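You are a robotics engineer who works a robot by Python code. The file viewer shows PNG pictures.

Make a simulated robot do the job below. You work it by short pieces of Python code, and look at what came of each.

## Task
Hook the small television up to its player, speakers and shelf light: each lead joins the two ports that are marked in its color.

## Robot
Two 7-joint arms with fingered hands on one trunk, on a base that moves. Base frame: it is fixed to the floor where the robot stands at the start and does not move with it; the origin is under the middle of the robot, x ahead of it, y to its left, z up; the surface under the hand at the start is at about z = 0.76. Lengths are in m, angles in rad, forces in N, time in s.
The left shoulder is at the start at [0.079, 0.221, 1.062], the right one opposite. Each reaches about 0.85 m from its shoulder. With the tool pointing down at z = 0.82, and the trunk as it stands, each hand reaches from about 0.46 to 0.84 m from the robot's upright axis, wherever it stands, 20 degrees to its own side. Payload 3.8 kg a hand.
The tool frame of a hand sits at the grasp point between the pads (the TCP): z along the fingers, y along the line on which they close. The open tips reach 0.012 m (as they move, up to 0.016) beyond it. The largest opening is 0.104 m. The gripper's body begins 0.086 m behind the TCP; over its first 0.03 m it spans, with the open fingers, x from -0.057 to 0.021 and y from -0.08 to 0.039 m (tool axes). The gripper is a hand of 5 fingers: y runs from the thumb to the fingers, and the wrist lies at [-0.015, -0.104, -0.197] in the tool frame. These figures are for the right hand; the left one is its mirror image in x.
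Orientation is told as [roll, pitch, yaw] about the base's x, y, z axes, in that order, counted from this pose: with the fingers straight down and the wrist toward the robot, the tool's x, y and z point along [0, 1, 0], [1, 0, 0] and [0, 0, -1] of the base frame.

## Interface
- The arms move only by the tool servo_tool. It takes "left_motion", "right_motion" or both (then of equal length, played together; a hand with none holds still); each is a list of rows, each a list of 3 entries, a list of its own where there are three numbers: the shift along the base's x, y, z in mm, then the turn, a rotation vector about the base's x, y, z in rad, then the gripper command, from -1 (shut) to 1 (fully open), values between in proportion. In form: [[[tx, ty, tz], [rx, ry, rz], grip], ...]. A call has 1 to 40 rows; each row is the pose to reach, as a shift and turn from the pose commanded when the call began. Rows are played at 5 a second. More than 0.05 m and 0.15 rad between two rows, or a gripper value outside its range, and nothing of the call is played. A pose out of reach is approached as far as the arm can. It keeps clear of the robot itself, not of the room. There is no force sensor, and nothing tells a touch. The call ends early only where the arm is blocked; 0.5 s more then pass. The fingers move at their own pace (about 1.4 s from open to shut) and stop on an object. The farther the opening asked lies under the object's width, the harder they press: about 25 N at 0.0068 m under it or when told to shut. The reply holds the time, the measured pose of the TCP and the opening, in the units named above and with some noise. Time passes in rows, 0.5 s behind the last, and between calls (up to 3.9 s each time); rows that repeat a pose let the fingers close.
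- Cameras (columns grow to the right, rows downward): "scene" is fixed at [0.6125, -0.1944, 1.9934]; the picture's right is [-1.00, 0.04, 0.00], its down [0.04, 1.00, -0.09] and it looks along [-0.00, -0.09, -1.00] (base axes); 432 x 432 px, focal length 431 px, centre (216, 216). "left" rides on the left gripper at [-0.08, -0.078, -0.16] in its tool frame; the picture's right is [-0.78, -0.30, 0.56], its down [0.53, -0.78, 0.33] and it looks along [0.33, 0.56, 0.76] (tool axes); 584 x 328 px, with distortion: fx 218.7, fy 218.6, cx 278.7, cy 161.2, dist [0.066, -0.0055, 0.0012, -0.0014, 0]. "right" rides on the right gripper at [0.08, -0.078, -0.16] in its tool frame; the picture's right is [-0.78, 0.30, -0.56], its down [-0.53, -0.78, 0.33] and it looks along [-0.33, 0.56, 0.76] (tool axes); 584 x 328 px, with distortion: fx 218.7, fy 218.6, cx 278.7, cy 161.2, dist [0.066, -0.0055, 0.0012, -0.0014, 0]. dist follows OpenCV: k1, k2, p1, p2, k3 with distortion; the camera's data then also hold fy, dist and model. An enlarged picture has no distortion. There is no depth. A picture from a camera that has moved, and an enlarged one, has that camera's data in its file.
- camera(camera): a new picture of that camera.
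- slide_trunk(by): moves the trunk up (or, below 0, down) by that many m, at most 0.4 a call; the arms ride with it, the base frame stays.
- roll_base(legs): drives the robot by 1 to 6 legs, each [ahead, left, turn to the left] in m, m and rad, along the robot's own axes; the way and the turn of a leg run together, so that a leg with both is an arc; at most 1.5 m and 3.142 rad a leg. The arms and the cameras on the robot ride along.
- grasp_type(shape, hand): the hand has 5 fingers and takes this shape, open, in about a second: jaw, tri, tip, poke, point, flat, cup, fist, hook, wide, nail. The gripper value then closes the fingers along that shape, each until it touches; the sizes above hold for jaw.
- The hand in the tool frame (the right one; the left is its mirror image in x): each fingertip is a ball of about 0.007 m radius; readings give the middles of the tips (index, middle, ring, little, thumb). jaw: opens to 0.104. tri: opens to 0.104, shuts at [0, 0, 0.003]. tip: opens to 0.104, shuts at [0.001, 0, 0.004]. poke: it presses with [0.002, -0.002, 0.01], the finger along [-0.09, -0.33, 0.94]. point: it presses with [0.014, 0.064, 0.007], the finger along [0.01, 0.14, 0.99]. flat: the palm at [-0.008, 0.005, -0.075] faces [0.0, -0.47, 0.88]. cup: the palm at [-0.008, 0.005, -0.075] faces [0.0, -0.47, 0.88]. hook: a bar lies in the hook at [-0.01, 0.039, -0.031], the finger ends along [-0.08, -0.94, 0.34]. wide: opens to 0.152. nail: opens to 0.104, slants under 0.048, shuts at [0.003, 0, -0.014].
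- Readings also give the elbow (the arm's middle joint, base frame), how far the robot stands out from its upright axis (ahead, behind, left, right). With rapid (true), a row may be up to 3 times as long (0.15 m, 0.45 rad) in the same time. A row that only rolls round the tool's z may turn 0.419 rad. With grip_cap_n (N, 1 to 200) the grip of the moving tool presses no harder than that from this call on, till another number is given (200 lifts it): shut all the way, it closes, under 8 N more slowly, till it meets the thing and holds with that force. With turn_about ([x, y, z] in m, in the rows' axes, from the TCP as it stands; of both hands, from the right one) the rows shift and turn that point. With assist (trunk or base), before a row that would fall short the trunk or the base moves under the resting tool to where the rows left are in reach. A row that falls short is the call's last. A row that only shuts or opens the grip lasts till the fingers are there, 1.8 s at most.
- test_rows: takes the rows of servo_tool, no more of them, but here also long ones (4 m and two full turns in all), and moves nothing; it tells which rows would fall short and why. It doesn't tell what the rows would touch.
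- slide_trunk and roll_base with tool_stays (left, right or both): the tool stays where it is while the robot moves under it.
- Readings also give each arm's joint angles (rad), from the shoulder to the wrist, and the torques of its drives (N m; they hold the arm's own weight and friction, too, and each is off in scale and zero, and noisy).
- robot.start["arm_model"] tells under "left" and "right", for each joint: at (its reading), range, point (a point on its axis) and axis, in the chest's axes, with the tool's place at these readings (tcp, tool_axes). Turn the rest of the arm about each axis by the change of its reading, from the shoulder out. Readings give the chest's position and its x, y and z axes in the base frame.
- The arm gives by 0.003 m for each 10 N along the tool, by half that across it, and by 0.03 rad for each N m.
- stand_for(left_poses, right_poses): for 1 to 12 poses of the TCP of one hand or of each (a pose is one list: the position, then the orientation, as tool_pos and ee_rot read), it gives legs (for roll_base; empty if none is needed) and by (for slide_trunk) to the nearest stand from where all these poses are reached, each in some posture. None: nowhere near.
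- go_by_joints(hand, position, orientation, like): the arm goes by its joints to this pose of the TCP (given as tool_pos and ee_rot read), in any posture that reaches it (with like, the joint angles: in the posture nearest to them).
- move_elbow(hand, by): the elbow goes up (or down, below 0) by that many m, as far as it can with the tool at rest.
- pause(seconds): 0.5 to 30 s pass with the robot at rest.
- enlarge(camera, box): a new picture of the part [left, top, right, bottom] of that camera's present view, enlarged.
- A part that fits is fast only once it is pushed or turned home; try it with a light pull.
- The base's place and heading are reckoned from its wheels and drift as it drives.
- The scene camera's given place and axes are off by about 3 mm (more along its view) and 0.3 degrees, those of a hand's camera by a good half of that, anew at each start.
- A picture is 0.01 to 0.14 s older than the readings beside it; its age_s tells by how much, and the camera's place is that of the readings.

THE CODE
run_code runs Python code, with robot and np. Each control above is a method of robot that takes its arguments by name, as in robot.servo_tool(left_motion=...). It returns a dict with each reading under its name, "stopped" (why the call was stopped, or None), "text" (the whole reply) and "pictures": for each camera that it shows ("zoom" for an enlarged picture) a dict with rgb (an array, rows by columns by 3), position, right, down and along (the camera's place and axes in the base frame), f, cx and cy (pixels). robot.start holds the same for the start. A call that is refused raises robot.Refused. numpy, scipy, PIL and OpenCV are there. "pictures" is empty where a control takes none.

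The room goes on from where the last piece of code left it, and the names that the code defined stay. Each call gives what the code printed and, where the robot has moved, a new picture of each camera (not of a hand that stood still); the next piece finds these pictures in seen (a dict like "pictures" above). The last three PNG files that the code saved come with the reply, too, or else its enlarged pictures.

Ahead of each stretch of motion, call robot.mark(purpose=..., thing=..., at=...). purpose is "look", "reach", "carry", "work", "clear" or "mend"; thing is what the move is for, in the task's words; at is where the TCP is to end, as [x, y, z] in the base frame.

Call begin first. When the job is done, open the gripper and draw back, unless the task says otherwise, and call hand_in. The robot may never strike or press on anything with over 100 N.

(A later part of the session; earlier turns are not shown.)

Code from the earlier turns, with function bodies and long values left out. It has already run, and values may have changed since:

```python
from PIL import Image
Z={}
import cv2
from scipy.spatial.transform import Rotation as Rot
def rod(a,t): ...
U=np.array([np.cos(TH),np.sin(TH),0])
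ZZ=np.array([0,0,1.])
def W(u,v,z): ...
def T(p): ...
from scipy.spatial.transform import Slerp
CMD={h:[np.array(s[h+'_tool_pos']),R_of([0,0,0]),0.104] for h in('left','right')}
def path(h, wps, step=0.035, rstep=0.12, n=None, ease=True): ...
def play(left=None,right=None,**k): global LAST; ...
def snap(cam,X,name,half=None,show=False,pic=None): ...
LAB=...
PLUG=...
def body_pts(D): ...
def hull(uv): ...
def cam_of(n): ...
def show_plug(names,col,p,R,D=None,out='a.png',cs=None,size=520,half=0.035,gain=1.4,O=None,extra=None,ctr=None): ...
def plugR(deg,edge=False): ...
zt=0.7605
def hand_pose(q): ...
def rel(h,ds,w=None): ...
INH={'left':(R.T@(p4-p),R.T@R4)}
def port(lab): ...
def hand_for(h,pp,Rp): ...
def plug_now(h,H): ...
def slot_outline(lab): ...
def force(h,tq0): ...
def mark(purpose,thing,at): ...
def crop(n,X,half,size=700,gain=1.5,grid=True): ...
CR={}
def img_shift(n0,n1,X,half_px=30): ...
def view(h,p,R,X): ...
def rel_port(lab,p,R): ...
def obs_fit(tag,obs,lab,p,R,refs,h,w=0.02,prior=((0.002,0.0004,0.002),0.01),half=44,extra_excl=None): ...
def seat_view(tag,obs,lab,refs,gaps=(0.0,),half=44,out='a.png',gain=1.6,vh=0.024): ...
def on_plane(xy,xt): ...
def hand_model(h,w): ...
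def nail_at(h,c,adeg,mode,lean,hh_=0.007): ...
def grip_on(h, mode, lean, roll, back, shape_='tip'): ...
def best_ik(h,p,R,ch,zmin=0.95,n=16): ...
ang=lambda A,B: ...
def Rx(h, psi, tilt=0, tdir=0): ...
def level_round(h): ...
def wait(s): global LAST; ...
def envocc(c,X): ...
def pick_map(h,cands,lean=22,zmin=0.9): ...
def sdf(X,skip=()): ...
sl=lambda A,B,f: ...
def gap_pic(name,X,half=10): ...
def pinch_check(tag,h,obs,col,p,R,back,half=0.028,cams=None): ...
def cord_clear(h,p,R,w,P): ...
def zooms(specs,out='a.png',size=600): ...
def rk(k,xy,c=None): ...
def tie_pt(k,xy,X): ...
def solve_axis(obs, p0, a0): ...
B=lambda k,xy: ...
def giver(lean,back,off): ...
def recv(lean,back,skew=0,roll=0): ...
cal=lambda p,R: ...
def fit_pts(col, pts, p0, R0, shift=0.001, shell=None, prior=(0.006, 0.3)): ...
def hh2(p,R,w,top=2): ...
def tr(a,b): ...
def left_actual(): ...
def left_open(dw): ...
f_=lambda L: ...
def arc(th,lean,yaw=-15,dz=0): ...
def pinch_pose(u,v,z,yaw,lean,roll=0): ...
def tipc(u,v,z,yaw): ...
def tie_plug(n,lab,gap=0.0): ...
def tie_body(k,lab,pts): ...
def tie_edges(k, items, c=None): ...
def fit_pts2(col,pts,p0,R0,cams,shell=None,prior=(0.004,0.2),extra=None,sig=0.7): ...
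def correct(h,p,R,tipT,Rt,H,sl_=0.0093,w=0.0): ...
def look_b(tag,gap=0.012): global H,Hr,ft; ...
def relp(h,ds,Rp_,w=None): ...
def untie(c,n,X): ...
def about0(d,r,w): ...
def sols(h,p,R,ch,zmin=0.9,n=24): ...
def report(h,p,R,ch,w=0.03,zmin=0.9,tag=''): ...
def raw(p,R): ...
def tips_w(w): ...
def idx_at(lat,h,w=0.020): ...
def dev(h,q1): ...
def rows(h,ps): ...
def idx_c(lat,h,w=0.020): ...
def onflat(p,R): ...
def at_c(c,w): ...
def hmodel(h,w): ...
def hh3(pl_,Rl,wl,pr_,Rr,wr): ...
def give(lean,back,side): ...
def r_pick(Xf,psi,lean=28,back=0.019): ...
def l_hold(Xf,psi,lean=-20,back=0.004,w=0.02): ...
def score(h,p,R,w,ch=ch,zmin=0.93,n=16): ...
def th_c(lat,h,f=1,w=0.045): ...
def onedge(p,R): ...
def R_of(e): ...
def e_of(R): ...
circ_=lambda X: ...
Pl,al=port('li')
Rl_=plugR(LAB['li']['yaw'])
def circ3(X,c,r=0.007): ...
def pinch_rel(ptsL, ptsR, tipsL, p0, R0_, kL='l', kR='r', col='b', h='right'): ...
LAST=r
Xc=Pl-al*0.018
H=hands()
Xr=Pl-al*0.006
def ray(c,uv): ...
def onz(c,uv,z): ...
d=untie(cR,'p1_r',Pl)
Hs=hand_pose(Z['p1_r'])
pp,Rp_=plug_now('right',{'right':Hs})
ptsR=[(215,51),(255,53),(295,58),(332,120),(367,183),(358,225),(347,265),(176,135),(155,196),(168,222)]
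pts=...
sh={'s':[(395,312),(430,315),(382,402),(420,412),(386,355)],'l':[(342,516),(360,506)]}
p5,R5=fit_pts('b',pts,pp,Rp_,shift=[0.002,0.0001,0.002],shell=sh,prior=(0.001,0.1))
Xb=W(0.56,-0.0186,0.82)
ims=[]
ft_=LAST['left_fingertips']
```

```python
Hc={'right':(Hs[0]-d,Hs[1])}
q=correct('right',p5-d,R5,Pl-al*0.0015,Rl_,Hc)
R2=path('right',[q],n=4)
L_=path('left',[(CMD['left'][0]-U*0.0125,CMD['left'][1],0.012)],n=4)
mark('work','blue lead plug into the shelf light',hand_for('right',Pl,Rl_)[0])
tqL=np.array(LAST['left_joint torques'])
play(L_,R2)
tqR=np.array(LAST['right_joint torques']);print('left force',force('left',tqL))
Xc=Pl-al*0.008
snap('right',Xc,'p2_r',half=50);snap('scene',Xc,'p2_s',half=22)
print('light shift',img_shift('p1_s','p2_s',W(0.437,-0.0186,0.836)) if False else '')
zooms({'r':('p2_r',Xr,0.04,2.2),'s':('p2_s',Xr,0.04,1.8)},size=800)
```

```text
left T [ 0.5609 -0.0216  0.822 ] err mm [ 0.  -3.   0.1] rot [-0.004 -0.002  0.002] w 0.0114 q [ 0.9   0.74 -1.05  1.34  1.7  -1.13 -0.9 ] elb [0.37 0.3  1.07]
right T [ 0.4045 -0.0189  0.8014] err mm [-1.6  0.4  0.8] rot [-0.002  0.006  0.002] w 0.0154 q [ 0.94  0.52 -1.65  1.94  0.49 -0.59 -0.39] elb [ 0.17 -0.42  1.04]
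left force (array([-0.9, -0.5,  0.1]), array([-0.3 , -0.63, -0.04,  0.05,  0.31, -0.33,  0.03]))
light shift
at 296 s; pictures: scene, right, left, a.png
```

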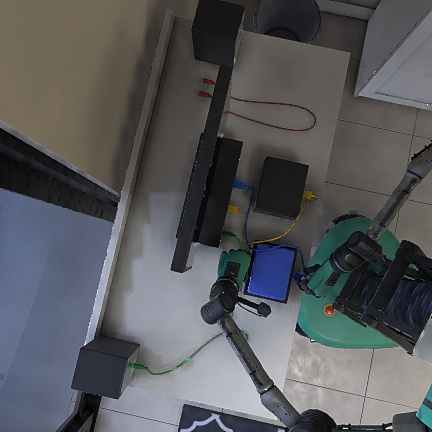

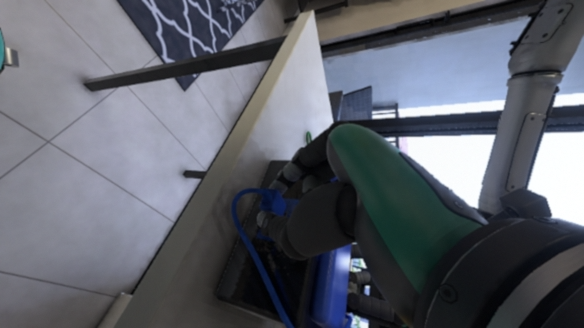

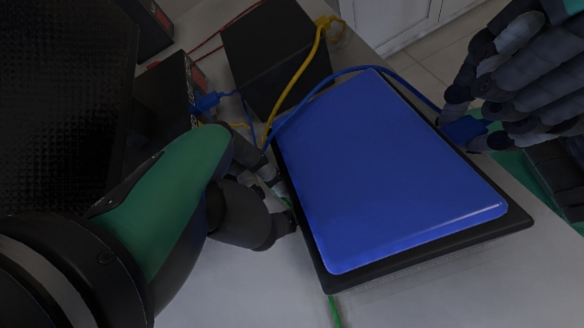

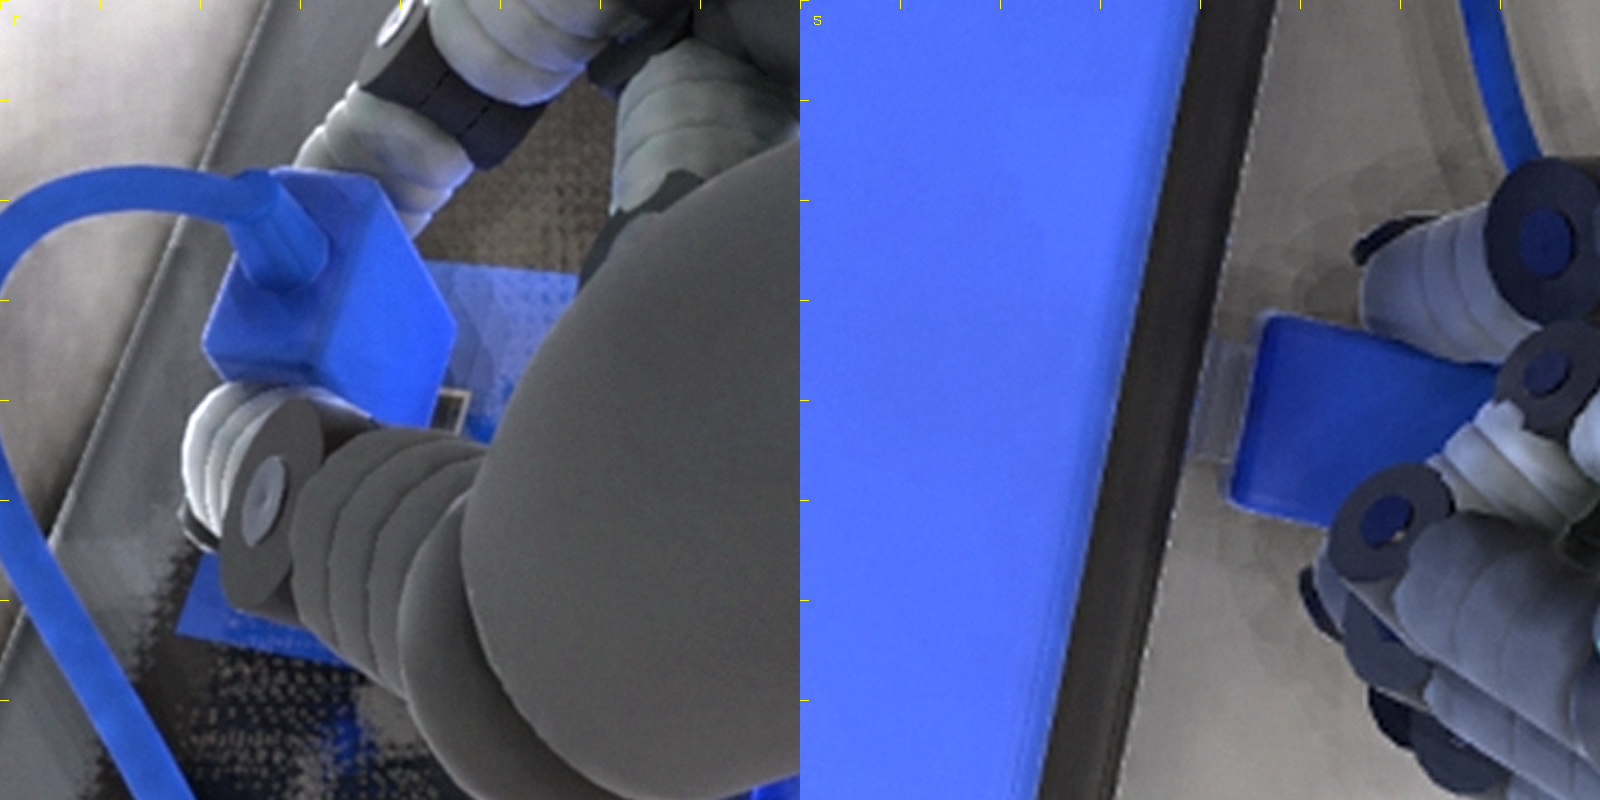

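```python
def li_state(nr,kr,edges,ns=None,ks='s',frs=None):
    cR=tie_edges(kr,edges);d=untie(cR,nr,Pl);Hs=hand_pose(Z[nr]);pp,Rp_=plug_now('right',{'right':Hs});return Hs,d,pp,Rp_
Hs,d,pp,Rp_=li_state('p2_r','r',[('li',3,(435,261)),('li',3,(570,275)),('li',1,(180,634)),('li',1,(345,665)),('li',2,(203,560)),('li',2,(178,628))])
rel_port('li',pp-d,Rp_)
cS=cam_of('p2_s')
print([np.round(T(onz(cS,CR['s'][1](*x),0.8345)),4) for x in[(440,180),(370,550)]],[np.round(T(onz(cS,CR['s'][1](*x),0.8055)),4) for x in[(468,318),(434,495)]])
ptsR=[(272,168),(325,171),(372,177),(415,250),(456,322),(446,370),(430,422),(226,275),(203,345),(218,376)]
p6,R6=fit_pts2('b',{'r':ptsR},pp,Rp_,{'r':cam_of('p2_r')},prior=(0.0005,0.02));rel_port('li',p6-d,R6)
```

```text
r tie px [1.05 9.28] [ 1.2  0.8  1.   0.9 -0.2  0. ]
tip-port mm [-2.36 -0.72  0.25] front [-11.66  -0.69   0.28] rot deg [-0.1  0.2 -0.2]
[array([ 0.4353, -0.0406,  0.8345]), array([ 0.4351, -0.0043,  0.8345])] [array([ 0.4248, -0.0279,  0.8055]), array([ 0.4247, -0.0101,  0.8055])]
res [ 0.5 -0.1  0.7  0.3 -0.2  0.3  0.1  0.2 -0.7  1.4] sd [0.43 0.23 0.22] [0.9 0.5 0.7]
tip-port mm [-2.6  -0.71  0.32] front [-11.9   -0.7    0.31] rot deg [-0.1 -0.  -0.1]
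at 296 s; pictures: none, as the robot has not moved
```

```python
play(right=relp('right',[(1.2,0.65,-0.3),(3.2,0.65,-0.3),(5.5,0.65,-0.3)],Rl_))
print('force',force('right',tqR))
snap('right',Xc,'p3_r',half=50);snap('scene',Xc,'p3_s',half=22)
zooms({'r':('p3_r',Xr,0.04,2.2),'s':('p3_s',Xr,0.04,1.8)},size=800)
```

```text
right T [ 0.4102 -0.0178  0.8003] err mm [-1.4  0.9  0. ] rot [-0.002  0.006  0.002] w 0.0155 q [ 0.94  0.51 -1.65  1.92  0.5  -0.59 -0.39] elb [ 0.17 -0.41  1.04]
force (array([ 3.8, -1.3,  0.7]), array([ 2.18,  0.92,  1.54, -1.23, -0.57,  0.11, -0.18]))
at 297 s; pictures: scene, right, a.png
```

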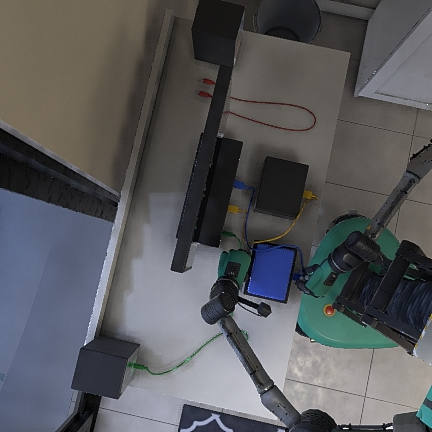

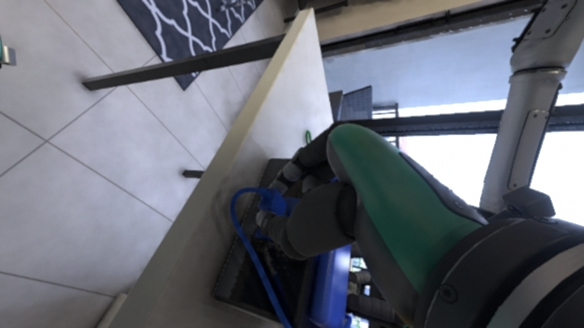

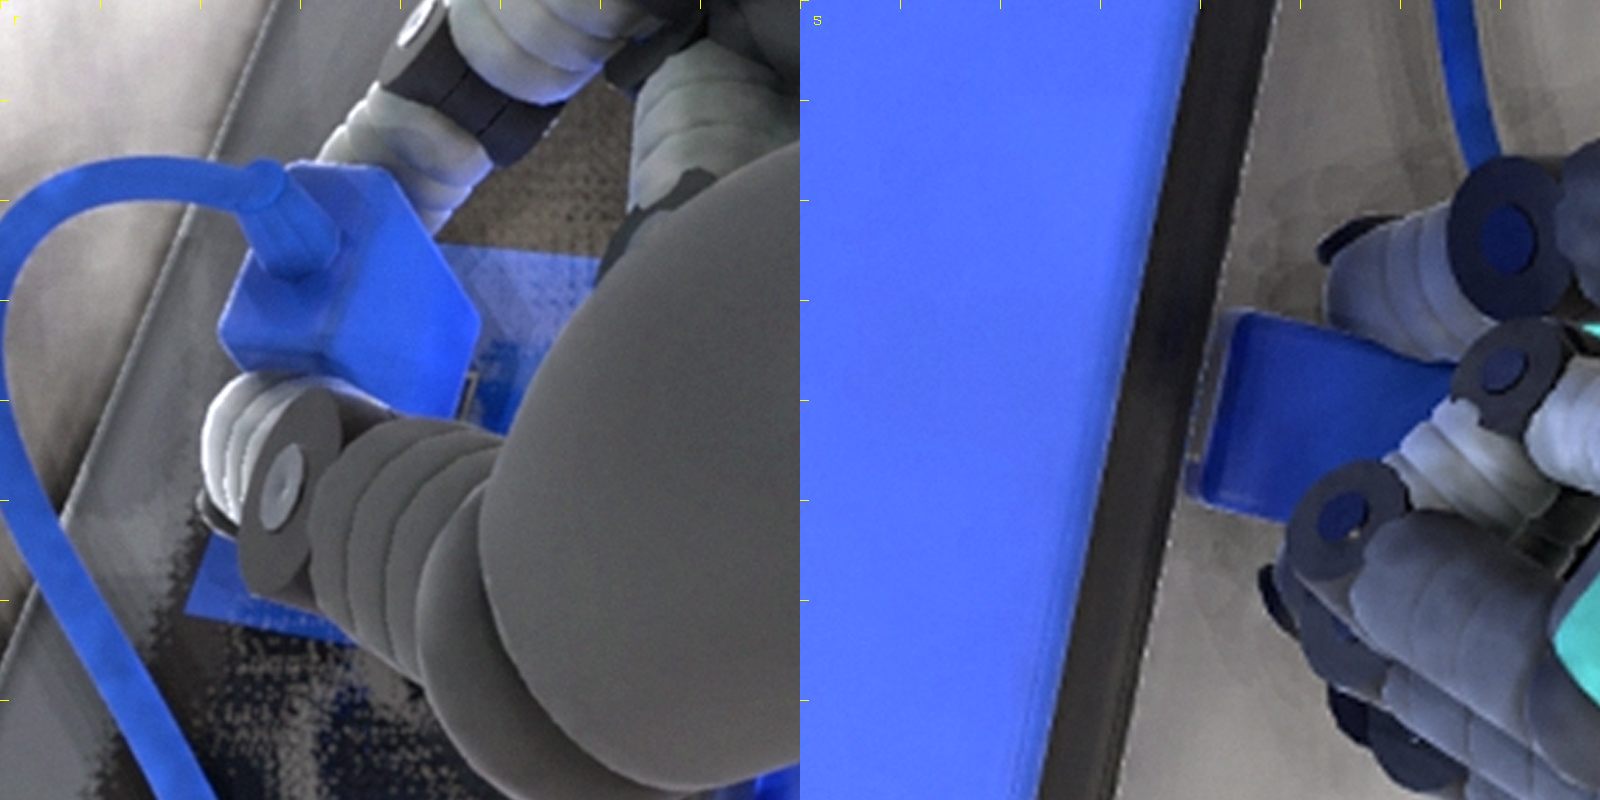

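```python
Hs,d,pp,Rp_=li_state('p3_r','r',[('li',3,(445,244)),('li',3,(590,258)),('li',1,(188,613)),('li',1,(350,644)),('li',2,(210,540)),('li',2,(186,607))])
rel_port('li',pp-d,Rp_)
cS=cam_of('p3_s')
print([np.round(T(onz(cS,CR['s'][1](*x),0.8345)),4) for x in[(440,180),(370,550)]],[np.round(T(onz(cS,CR['s'][1](*x),0.8055)),4) for x in[(440,315),(403,495)]])
ptsR=[(290,162),(335,164),(378,168),(430,240),(480,322),(470,365),(455,412),(243,268),(219,332),(236,366)]
p6,R6=fit_pts2('b',{'r':ptsR},pp,Rp_,{'r':cam_of('p3_r')},prior=(0.001,0.1));rel_port('li',p6-d,R6)
print(LAST['right_fingertips'][0],LAST['right_fingertips'][4])
snap('right',Pl,'p3_r2',half=27)
cR=cam_of('p3_r2');cR['position']=cR['position']-d
snap('left',Xc-al*0.012,'p3_l',half=30)
show_plug(['p3_r2','p3_l'],'b',p6-d,R6,out='b.png',size=800,gain=2.4,half=0.02,cs={'p3_r2':cR},extra=[(slot_outline('li'),(255,0,0),True)],ctr=Pl-al*0.006)
```

```text
r tie px [3.47 2.53] [ 0.4  0.2  0.3  0.3  0.  -0.1]
tip-port mm [ 2.51  0.27 -0.17] front [-6.79  0.29 -0.14] rot deg [-0.1  0.2 -0.1]
[array([ 0.4353, -0.0406,  0.8345]), array([ 0.4351, -0.0043,  0.8345])] [array([ 0.4275, -0.0277,  0.8055]), array([ 0.4278, -0.0095,  0.8055])]
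res [ 0.9  0.2  0.2 -0.3 -0.3  0.8 -0.  -0.5 -0.1  0.8] sd [0.81 0.47 0.36] [1.4 0.9 1.2]
tip-port mm [1.88 0.86 1.32] front [-7.39  0.75  0.67] rot deg [-0.6 -4.   0.7]
[0.0015, 0.0129, 0.0034] [0.0006, -0.0148, 0.0022]
at 297 s; pictures: b.png
```

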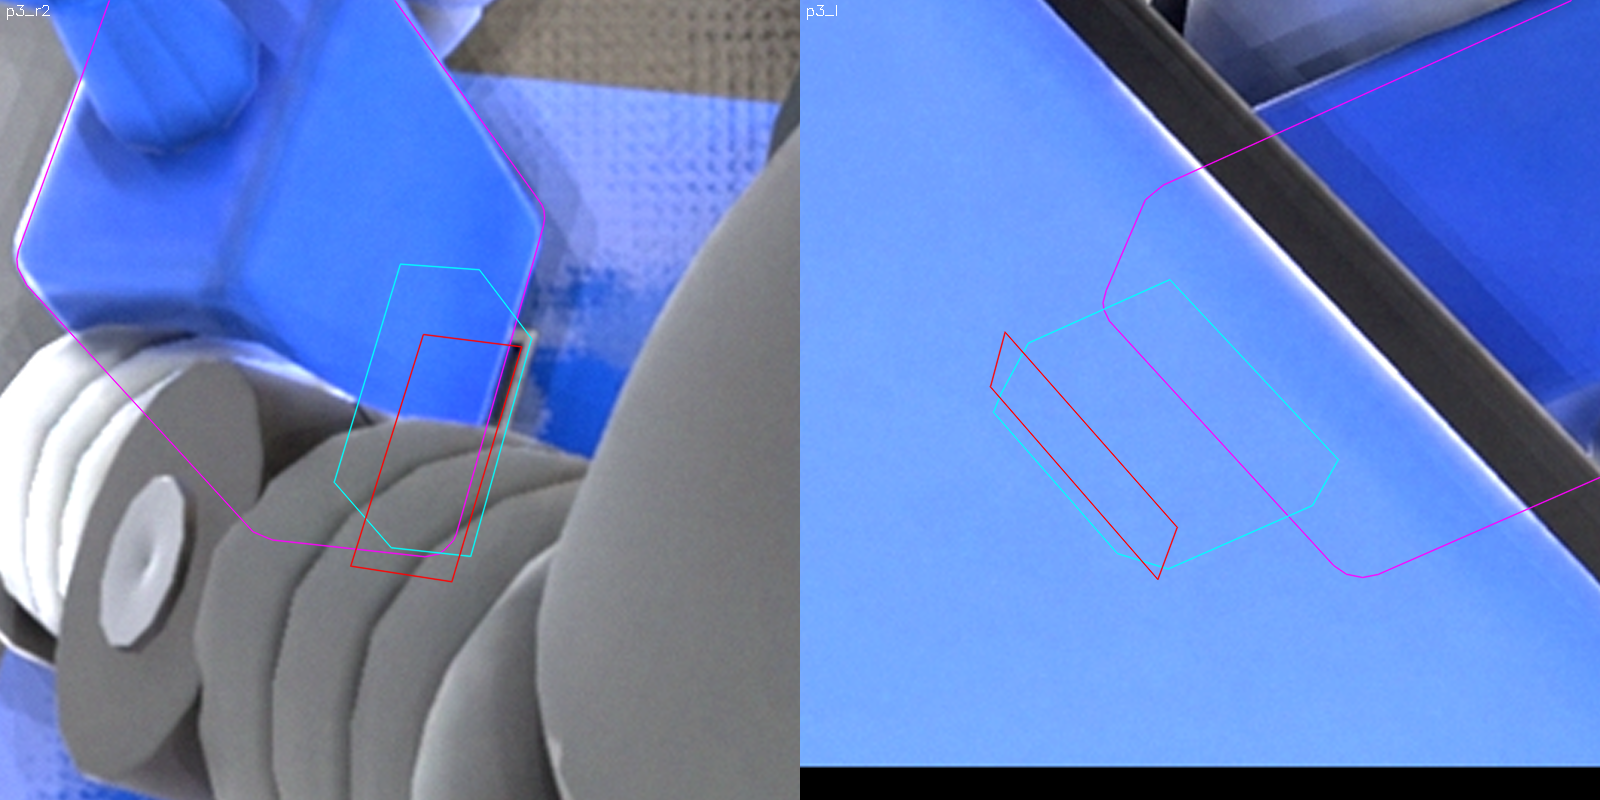

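```python
def handcrop(n,h='right',half=0.022,size=700,gain=2.2,ctr=None):
    Hs=hand_pose(Z[n]);p,R=plug_now(h,{h:Hs});X=p-R[:,0]*0.010 if ctr is None else ctr
    im,back,fw=crop(n,X,half,size=size,gain=gain);im=im.copy()
    for pts_,cl in((body_pts(PLUG['b']),(255,0,255)),):
        cv2.polylines(im,[np.round(hull(fw(pts_@R.T+p))*8).astype(np.int32)],True,cl,1,cv2.LINE_AA,3)
    return im
Image.fromarray(np.concatenate([handcrop('p2_r'),handcrop('p3_r')],1)).save('a.png')
```

```text
at 297 s; pictures: a.png
```

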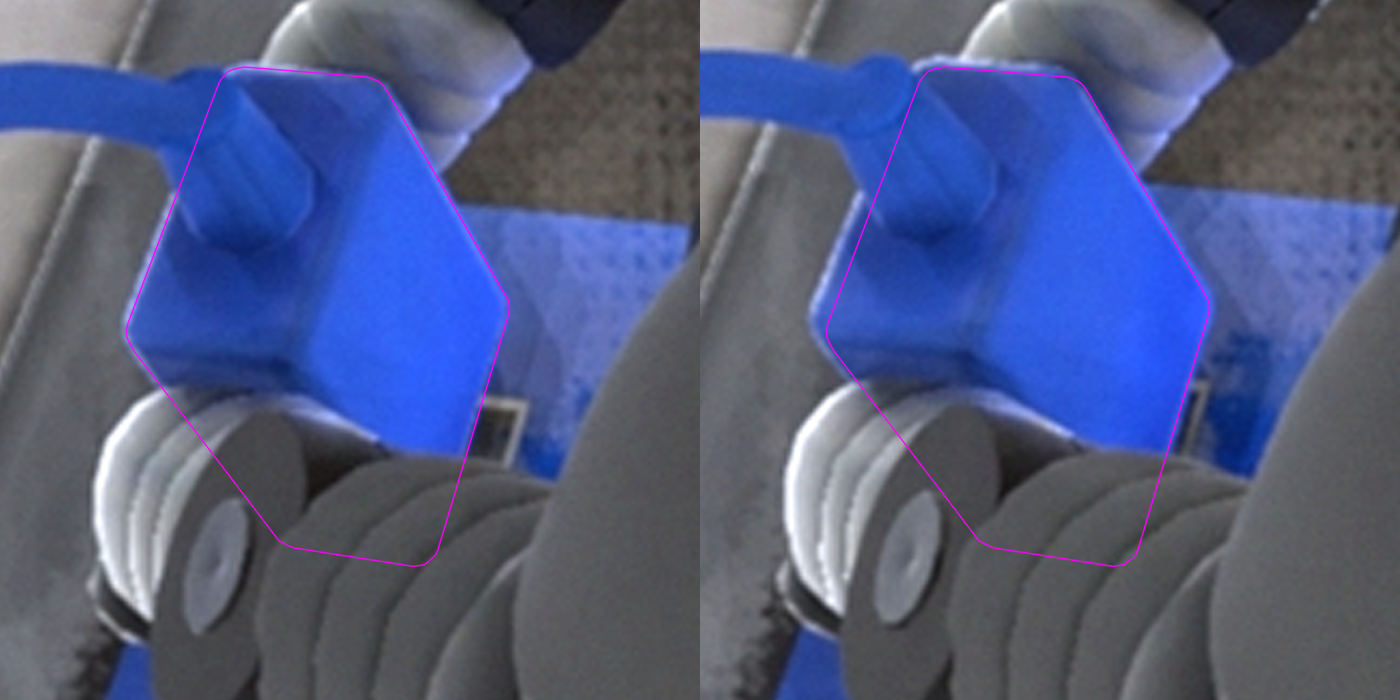

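```python
def pushrows(h,d_mm,yaw_deg,Rp_,n=3,pinch=None,w=None,pitch=0):
    p,R,w_=CMD[h];c=p+R@np.array([0,-0.001,0.0035]) if pinch is None else pinch;out=[]
    for f in np.arange(1,n+1)/n:
        Rd=rod(ZZ,np.radians(yaw_deg*f))@rod(Rp_[:,1],-np.radians(pitch*f));out.append((c+Rp_@np.array(d_mm)*f/1000+Rd@(p-c),Rd@R,w_ if w is None else w))
    return out
N0=[x.copy() if hasattr(x,'copy') else x for x in CMD['right']]
play(right=pushrows('right',(5.5,-0.8,0.9),2,Rl_))
print('force',force('right',tqR),LAST['right_fingertips'][0],LAST['right_fingertips'][4])
snap('right',Xc,'p4_r',half=50);snap('scene',Xc,'p4_s',half=22)
zooms({'r':('p4_r',Xr,0.04,2.2),'s':('p4_s',Xr,0.04,1.8)},size=800)
```

```text
right T [ 0.4122 -0.0179  0.8023] err mm [-4.8  1.8  1.1] rot [ 0.003  0.01  -0.002] w 0.0157 q [ 0.99  0.51 -1.67  1.91  0.57 -0.56 -0.43] elb [ 0.18 -0.41  1.05]
force (array([ 9.2, -0.8,  0.7]), array([ 4.57,  1.05,  3.41, -2.6 , -1.01,  0.18, -0.36])) [0.0015, 0.0129, 0.0034] [0.0027, -0.0146, 0.0012]
at 298 s; pictures: scene, a.png
```

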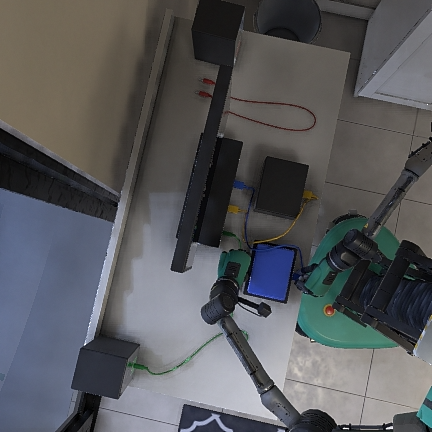

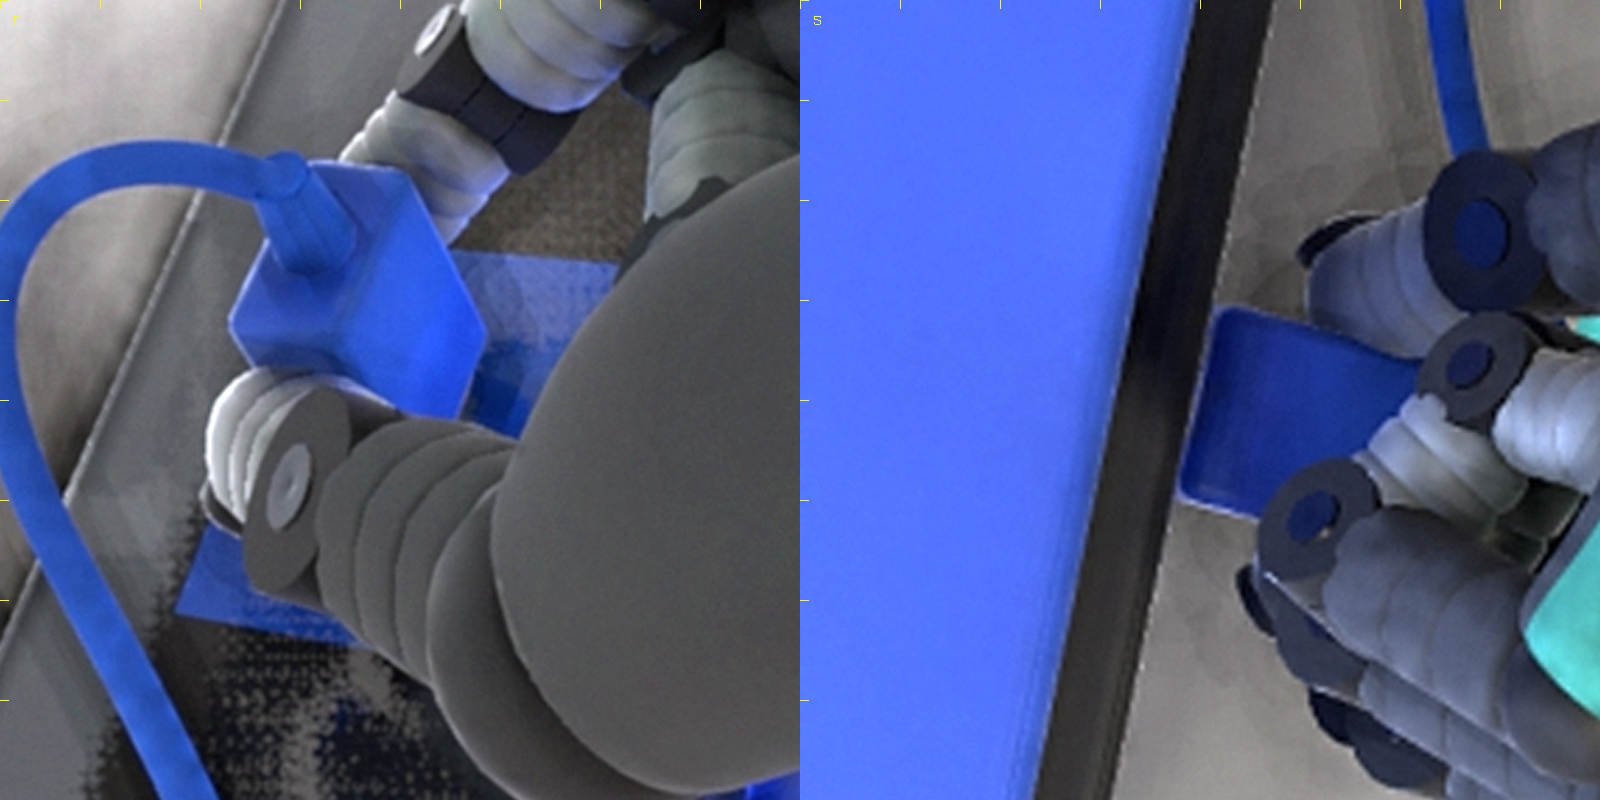

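```python
Hs,d,pp,Rp_=li_state('p4_r','r',[('li',3,(458,251)),('li',3,(610,264)),('li',1,(178,613)),('li',1,(350,645)),('li',2,(201,540)),('li',2,(176,607))])
rel_port('li',pp-d,Rp_)
ptsR=[(312,160),(355,164),(400,168),(445,245),(487,330),(475,372),(459,412),(255,262),(229,321),(246,364)]
p6,R6=fit_pts2('b',{'r':ptsR},pp-Rp_[:,0]*0.002,Rp_,{'r':cam_of('p4_r')},prior=(0.001,0.1));rel_port('li',p6-d,R6)
cS=cam_of('p4_s')
print([np.round(T(onz(cS,CR['s'][1](*x),0.8345)),4) for x in[(437,180),(367,550)]],[np.round(T(onz(cS,CR['s'][1](*x),0.8055)),4) for x in[(418,315),(381,490)]],[np.round(T(onz(cS,CR['s'][1](*x),0.803)),4) for x in[(430,305),(505,322),(392,500),(452,516)]])
```

```text
r tie px [0.63 2.43] [ 0.3  0.5  0.4  0.4  0.1 -0.2]
tip-port mm [4.72 1.12 1.68] front [-4.57  0.87  1.78] rot deg [0.  0.6 1.6]
res [-0.3 -0.2  1.5  0.1 -0.7  0.8 -0.   0.1  0.1  1.2] sd [0.81 0.49 0.37] [1.4 0.9 1.2]
tip-port mm [1.95 0.5  2.03] front [-7.35  0.37  1.9 ] rot deg [ 2.6 -0.8  0.8]
[array([ 0.4355, -0.0406,  0.8345]), array([ 0.4354, -0.0042,  0.8345])] [array([ 0.4297, -0.0272,  0.8055]), array([ 0.43  , -0.0095,  0.8055])] [array([ 0.4283, -0.0284,  0.803 ]), array([ 0.4206, -0.0283,  0.803 ]), array([ 0.4283, -0.0087,  0.803 ]), array([ 0.4221, -0.0084,  0.803 ])]
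at 298 s; pictures: none, as the robot has not moved
```

```python
play(left=rel('left',[-U*0.7,-U*1.4,-U*2.0]),right=pushrows('right',(6.5,-2.0,-0.7),3.5,Rl_))
print('force',force('right',tqR)[0],force('left',tqL)[0],LAST['right_fingertips'][0],LAST['right_fingertips'][4])
snap('right',Xc,'p5_r',half=50);snap('scene',Xc,'p5_s',half=22)
zooms({'r':('p5_r',Xr,0.04,2.2),'s':('p5_s',Xr,0.04,1.8)},size=800)
```

```text
left T [ 0.5616 -0.0201  0.8216] err mm [ 2.8 -1.5 -0.3] rot [-0.002 -0.003  0.002] w 0.0125 q [ 0.9   0.74 -1.04  1.34  1.7  -1.13 -0.89] elb [0.37 0.3  1.07]
right T [ 0.419  -0.0204  0.8022] err mm [-4.5  1.4  1.7] rot [0.002 0.009 0.002] w 0.0157 q [ 1.08  0.5  -1.74  1.87  0.71 -0.48 -0.53] elb [ 0.19 -0.42  1.07]
force [12.4 -1.  -1. ] [-7.2  0.2  1.4] [0.0015, 0.0129, 0.0034] [0.0029, -0.0147, 0.0022]
at 299 s; pictures: scene, right, a.png
```

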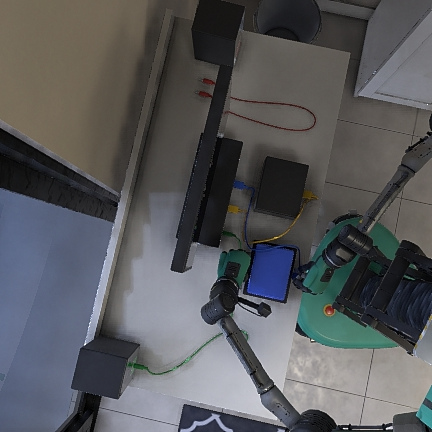

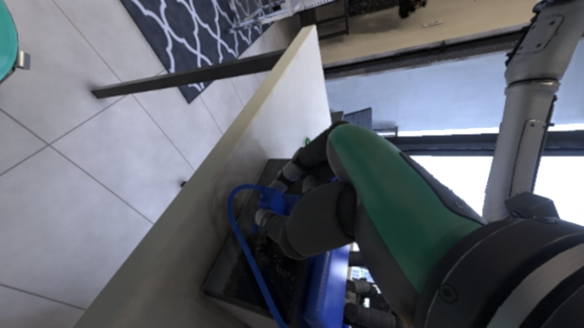

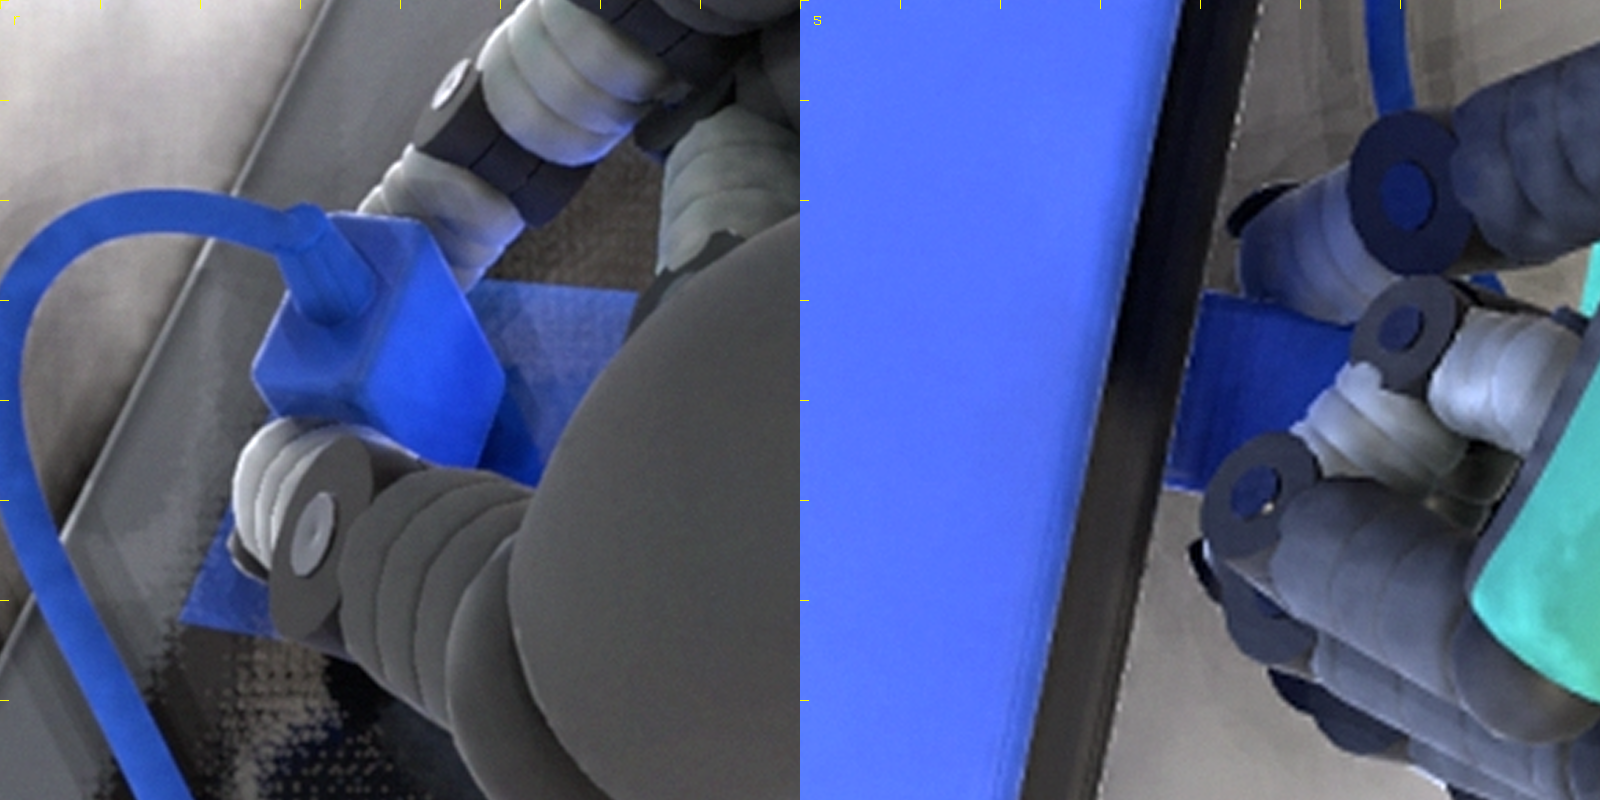

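```python
snap('right',Pl,'p5_r2',half=40)
zooms({'r':('p5_r2',Pl,0.033,2.4)},size=1000)
cS=cam_of('p5_s');print([np.round(T(onz(cS,CR['s'][1](*x),0.8345)),4) for x in[(425,170),(348,550)]])
```

```text
[array([ 0.4369, -0.0413,  0.8345]), array([ 0.4372, -0.0038,  0.8345])]
at 299 s; pictures: a.png
```

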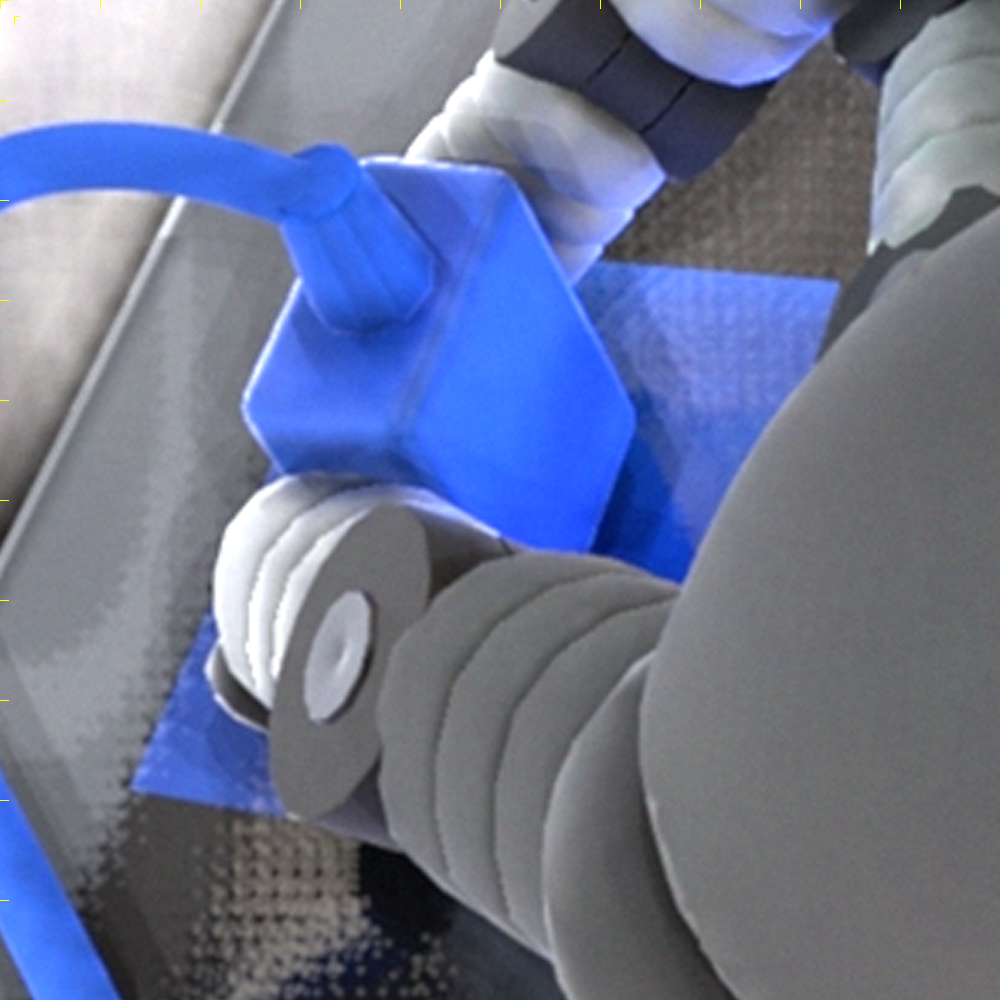

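```python
def seatfit(k,ptsR,c,lab,col='b',sy=0.0003,sz=0.0003):
    P,a=port(lab);Rp=plugR(LAB[lab]['yaw'])
    ex=lambda p,R:[(Rp[:,1]@(p-P))/sy,(Rp[:,2]@(p-P))/sz]
    p,R=fit_pts2(col,{k:ptsR},P,Rp,{k:c},prior=(0.006,0.06),extra=ex);rel_port(lab,p,R);return p,R
cR=tie_edges('r',[('li',3,(605,261)),('li',3,(830,281)),('li',1,(140,790)),('li',1,(275,814)),('li',2,(205,622)),('li',2,(135,785)),('li',2,(268,472))])
ptsR=[(365,158),(430,161),(503,170),(570,288),(634,410),(615,478),(590,548),(297,283),(243,405),(275,462)]
p7,R7=seatfit('r',ptsR,cR,'li')
```

```text
r tie px [6.71 8.62] [ 0.7  0.3  0.5  0.5 -0.1 -0.9  1. ]
res [ 0.2  0.1  0.4  0.5 -0.3 -0.1  0.5 -0.2 -0.1  1.  -0.2  0.4] sd [0.46 0.19 0.21] [1.3 0.7 0.8]
tip-port mm [9.22 0.26 0.31] front [-0.07 -0.06  0.11] rot deg [ 1.9 -1.1  2. ]
at 299 s; pictures: none, as the robot has not moved
```

```python
PUSH=[x.copy() if hasattr(x,'copy') else x for x in CMD['right']];PUSHL=[x.copy() if hasattr(x,'copy') else x for x in CMD['left']]
r1=pushrows('right',(-6.0,2.0,-0.3),-4.5,Rl_,n=3)
NEU=r1[-1];p_,R_,w_=NEU
r1+=[(p_-al*0.0015,R_,w_),(p_-al*0.0032,R_,w_)]
play(left=rel('left',[U*1.8,U*3.6,U*5.2,U*5.2,U*5.2]),right=r1)
print('force',force('right',tqR)[0],force('left',tqL)[0],LAST['right_fingertips'][0],LAST['right_fingertips'][4])
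snap('right',Pl,'p6_r',half=40);snap('scene',Xc,'p6_s',half=22)
zooms({'r':('p6_r',Pl,0.033,2.4),'s':('p6_s',Xr,0.04,1.8)},size=800)
```

```text
left T [ 0.5629 -0.0209  0.8217] err mm [-1.1 -2.3 -0.2] rot [-0.003 -0.001 -0.001] w 0.0107 q [ 0.91  0.74 -1.04  1.32  1.71 -1.14 -0.9 ] elb [0.37 0.3  1.07]
right T [ 0.4153 -0.0211  0.8004] err mm [ 1.  -1.5  0.2] rot [-0.    -0.001  0.005] w 0.0151 q [ 0.97  0.51 -1.66  1.9   0.54 -0.56 -0.42] elb [ 0.17 -0.42  1.05]
force [-3.7 -0.1  0.4] [-0.6  0.3 -0.2] [0.0019, 0.0143, 0.0027] [-0.0011, -0.0154, 0.002]
at 302 s; pictures: scene, right, a.png
```

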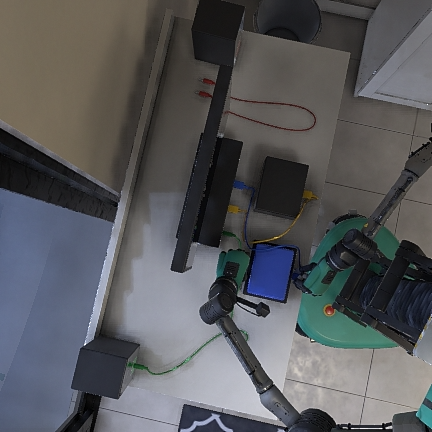

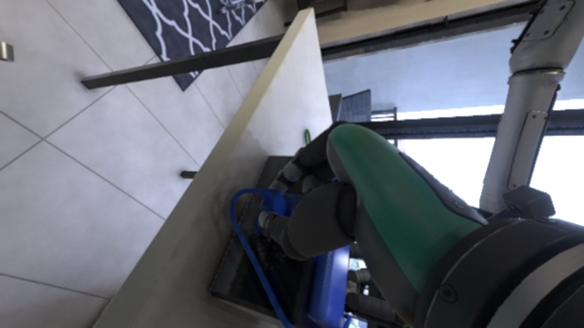

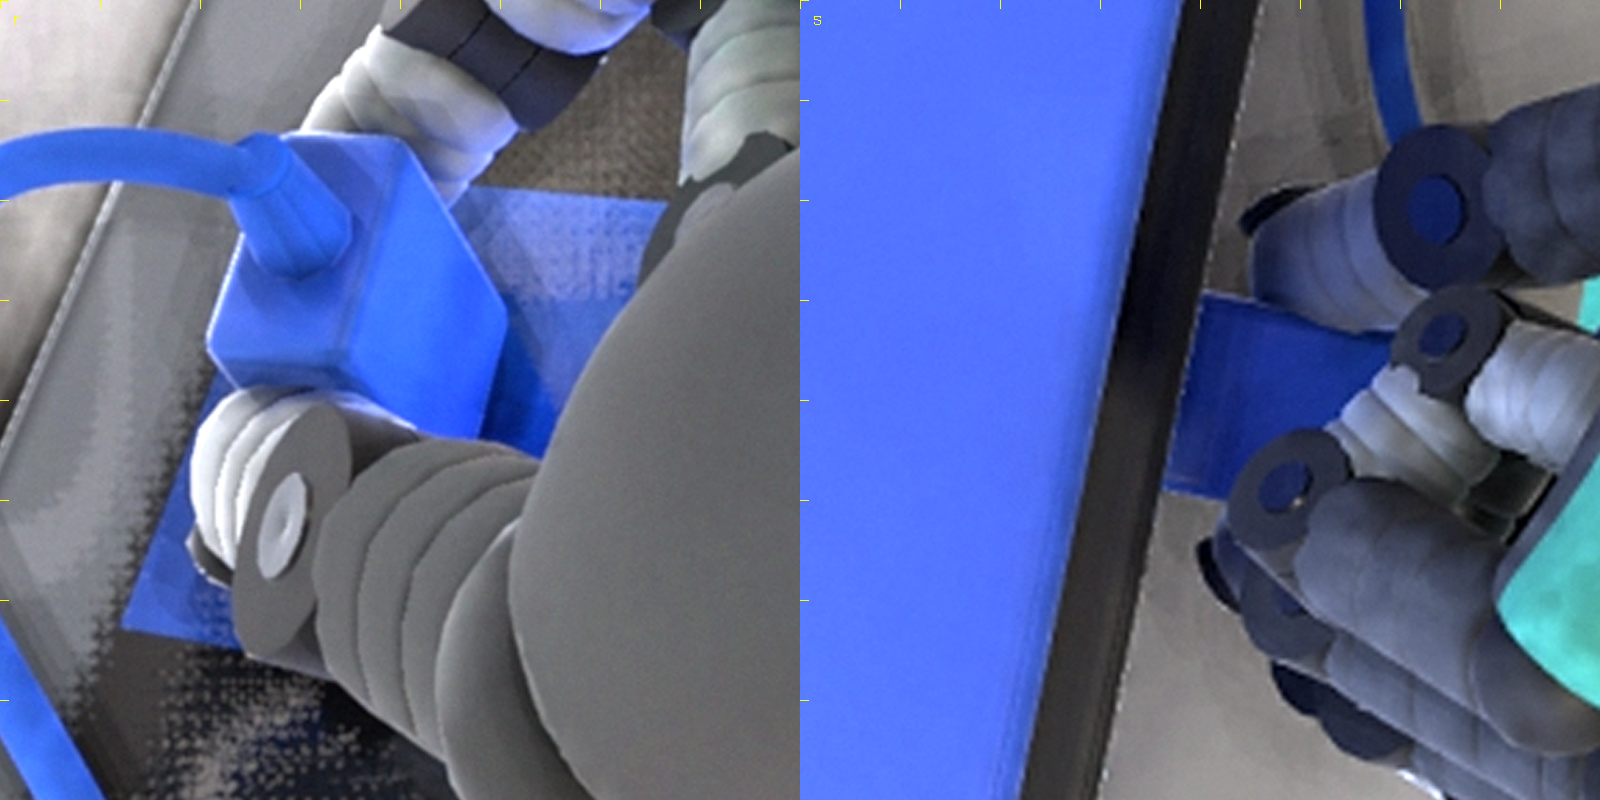

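```python
cR=tie_edges('r',[('li',3,(475,186)),('li',3,(660,202)),('li',1,(128,629)),('li',1,(235,648)),('li',2,(187,455)),('li',2,(125,622)),('li',2,(214,378))])
ptsR=[(285,132),(340,133),(400,137),(453,220),(506,310),(495,370),(478,436),(240,236),(207,342),(230,385)]
p8,R8=seatfit('r',ptsR,cR,'li')
```

```text
r tie px [9.38 4.42] [-0.2  0.   0.1 -0.2 -0.  -0.9  0.9]
res [ 0.3 -0.   0.9  0.5 -0.7  0.4  0.7  0.5 -0.7  1.7 -0.4  0.5] sd [0.55 0.23 0.22] [1.1 0.6 0.9]
tip-port mm [8.79 0.17 0.24] front [-0.5  -0.13  0.15] rot deg [-1.7 -0.6  1.8]
at 302 s; pictures: none, as the robot has not moved
```

```python
pP_,RP_,_=PUSH;pN,RN,_=NEU;Rm_=Slerp([0,1],Rot.from_matrix([RN,RP_]))(0.5).as_matrix()
rr=[(pN,RN,0),((pN+pP_)/2,Rm_,0),(pP_,RP_,0),(pP_,RP_,0),((pN+pP_)/2,Rm_,0),(pN+al*0.001,RN,0),(pN+al*0.001,RN,0.034)]
pL1=CMD['left'][0];pL2=PUSHL[0];RL_=CMD['left'][1]
ll=[(pL1,RL_,0.012),((pL1+pL2)/2,RL_,0.012),(pL2,RL_,0.012),(pL2,RL_,0.012),((pL1+pL2)/2,RL_,0.012),(pL1,RL_,0.012),(pL1+U*0.002,RL_,0.012)]
play(ll,rr)
snap('right',Pl,'p7_r',half=40);snap('scene',Xc,'p7_s',half=22)
zooms({'r':('p7_r',Pl,0.033,2.4),'s':('p7_s',Xr,0.04,1.8)},size=800)
```

```text
left T [ 0.5652 -0.0206  0.8213] err mm [-0.9 -2.  -0.6] rot [-0.003 -0.001  0.001] w 0.0127 q [ 0.91  0.73 -1.04  1.31  1.71 -1.15 -0.91] elb [0.37 0.29 1.07]
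right T [ 0.4172 -0.0191  0.801 ] err mm [-1.3  0.5  0.8] rot [-0.004  0.003  0.006] w 0.0231 q [ 0.98  0.5  -1.66  1.89  0.56 -0.56 -0.43] elb [ 0.18 -0.41  1.05]
at 304 s; pictures: scene, right, left, a.png
```

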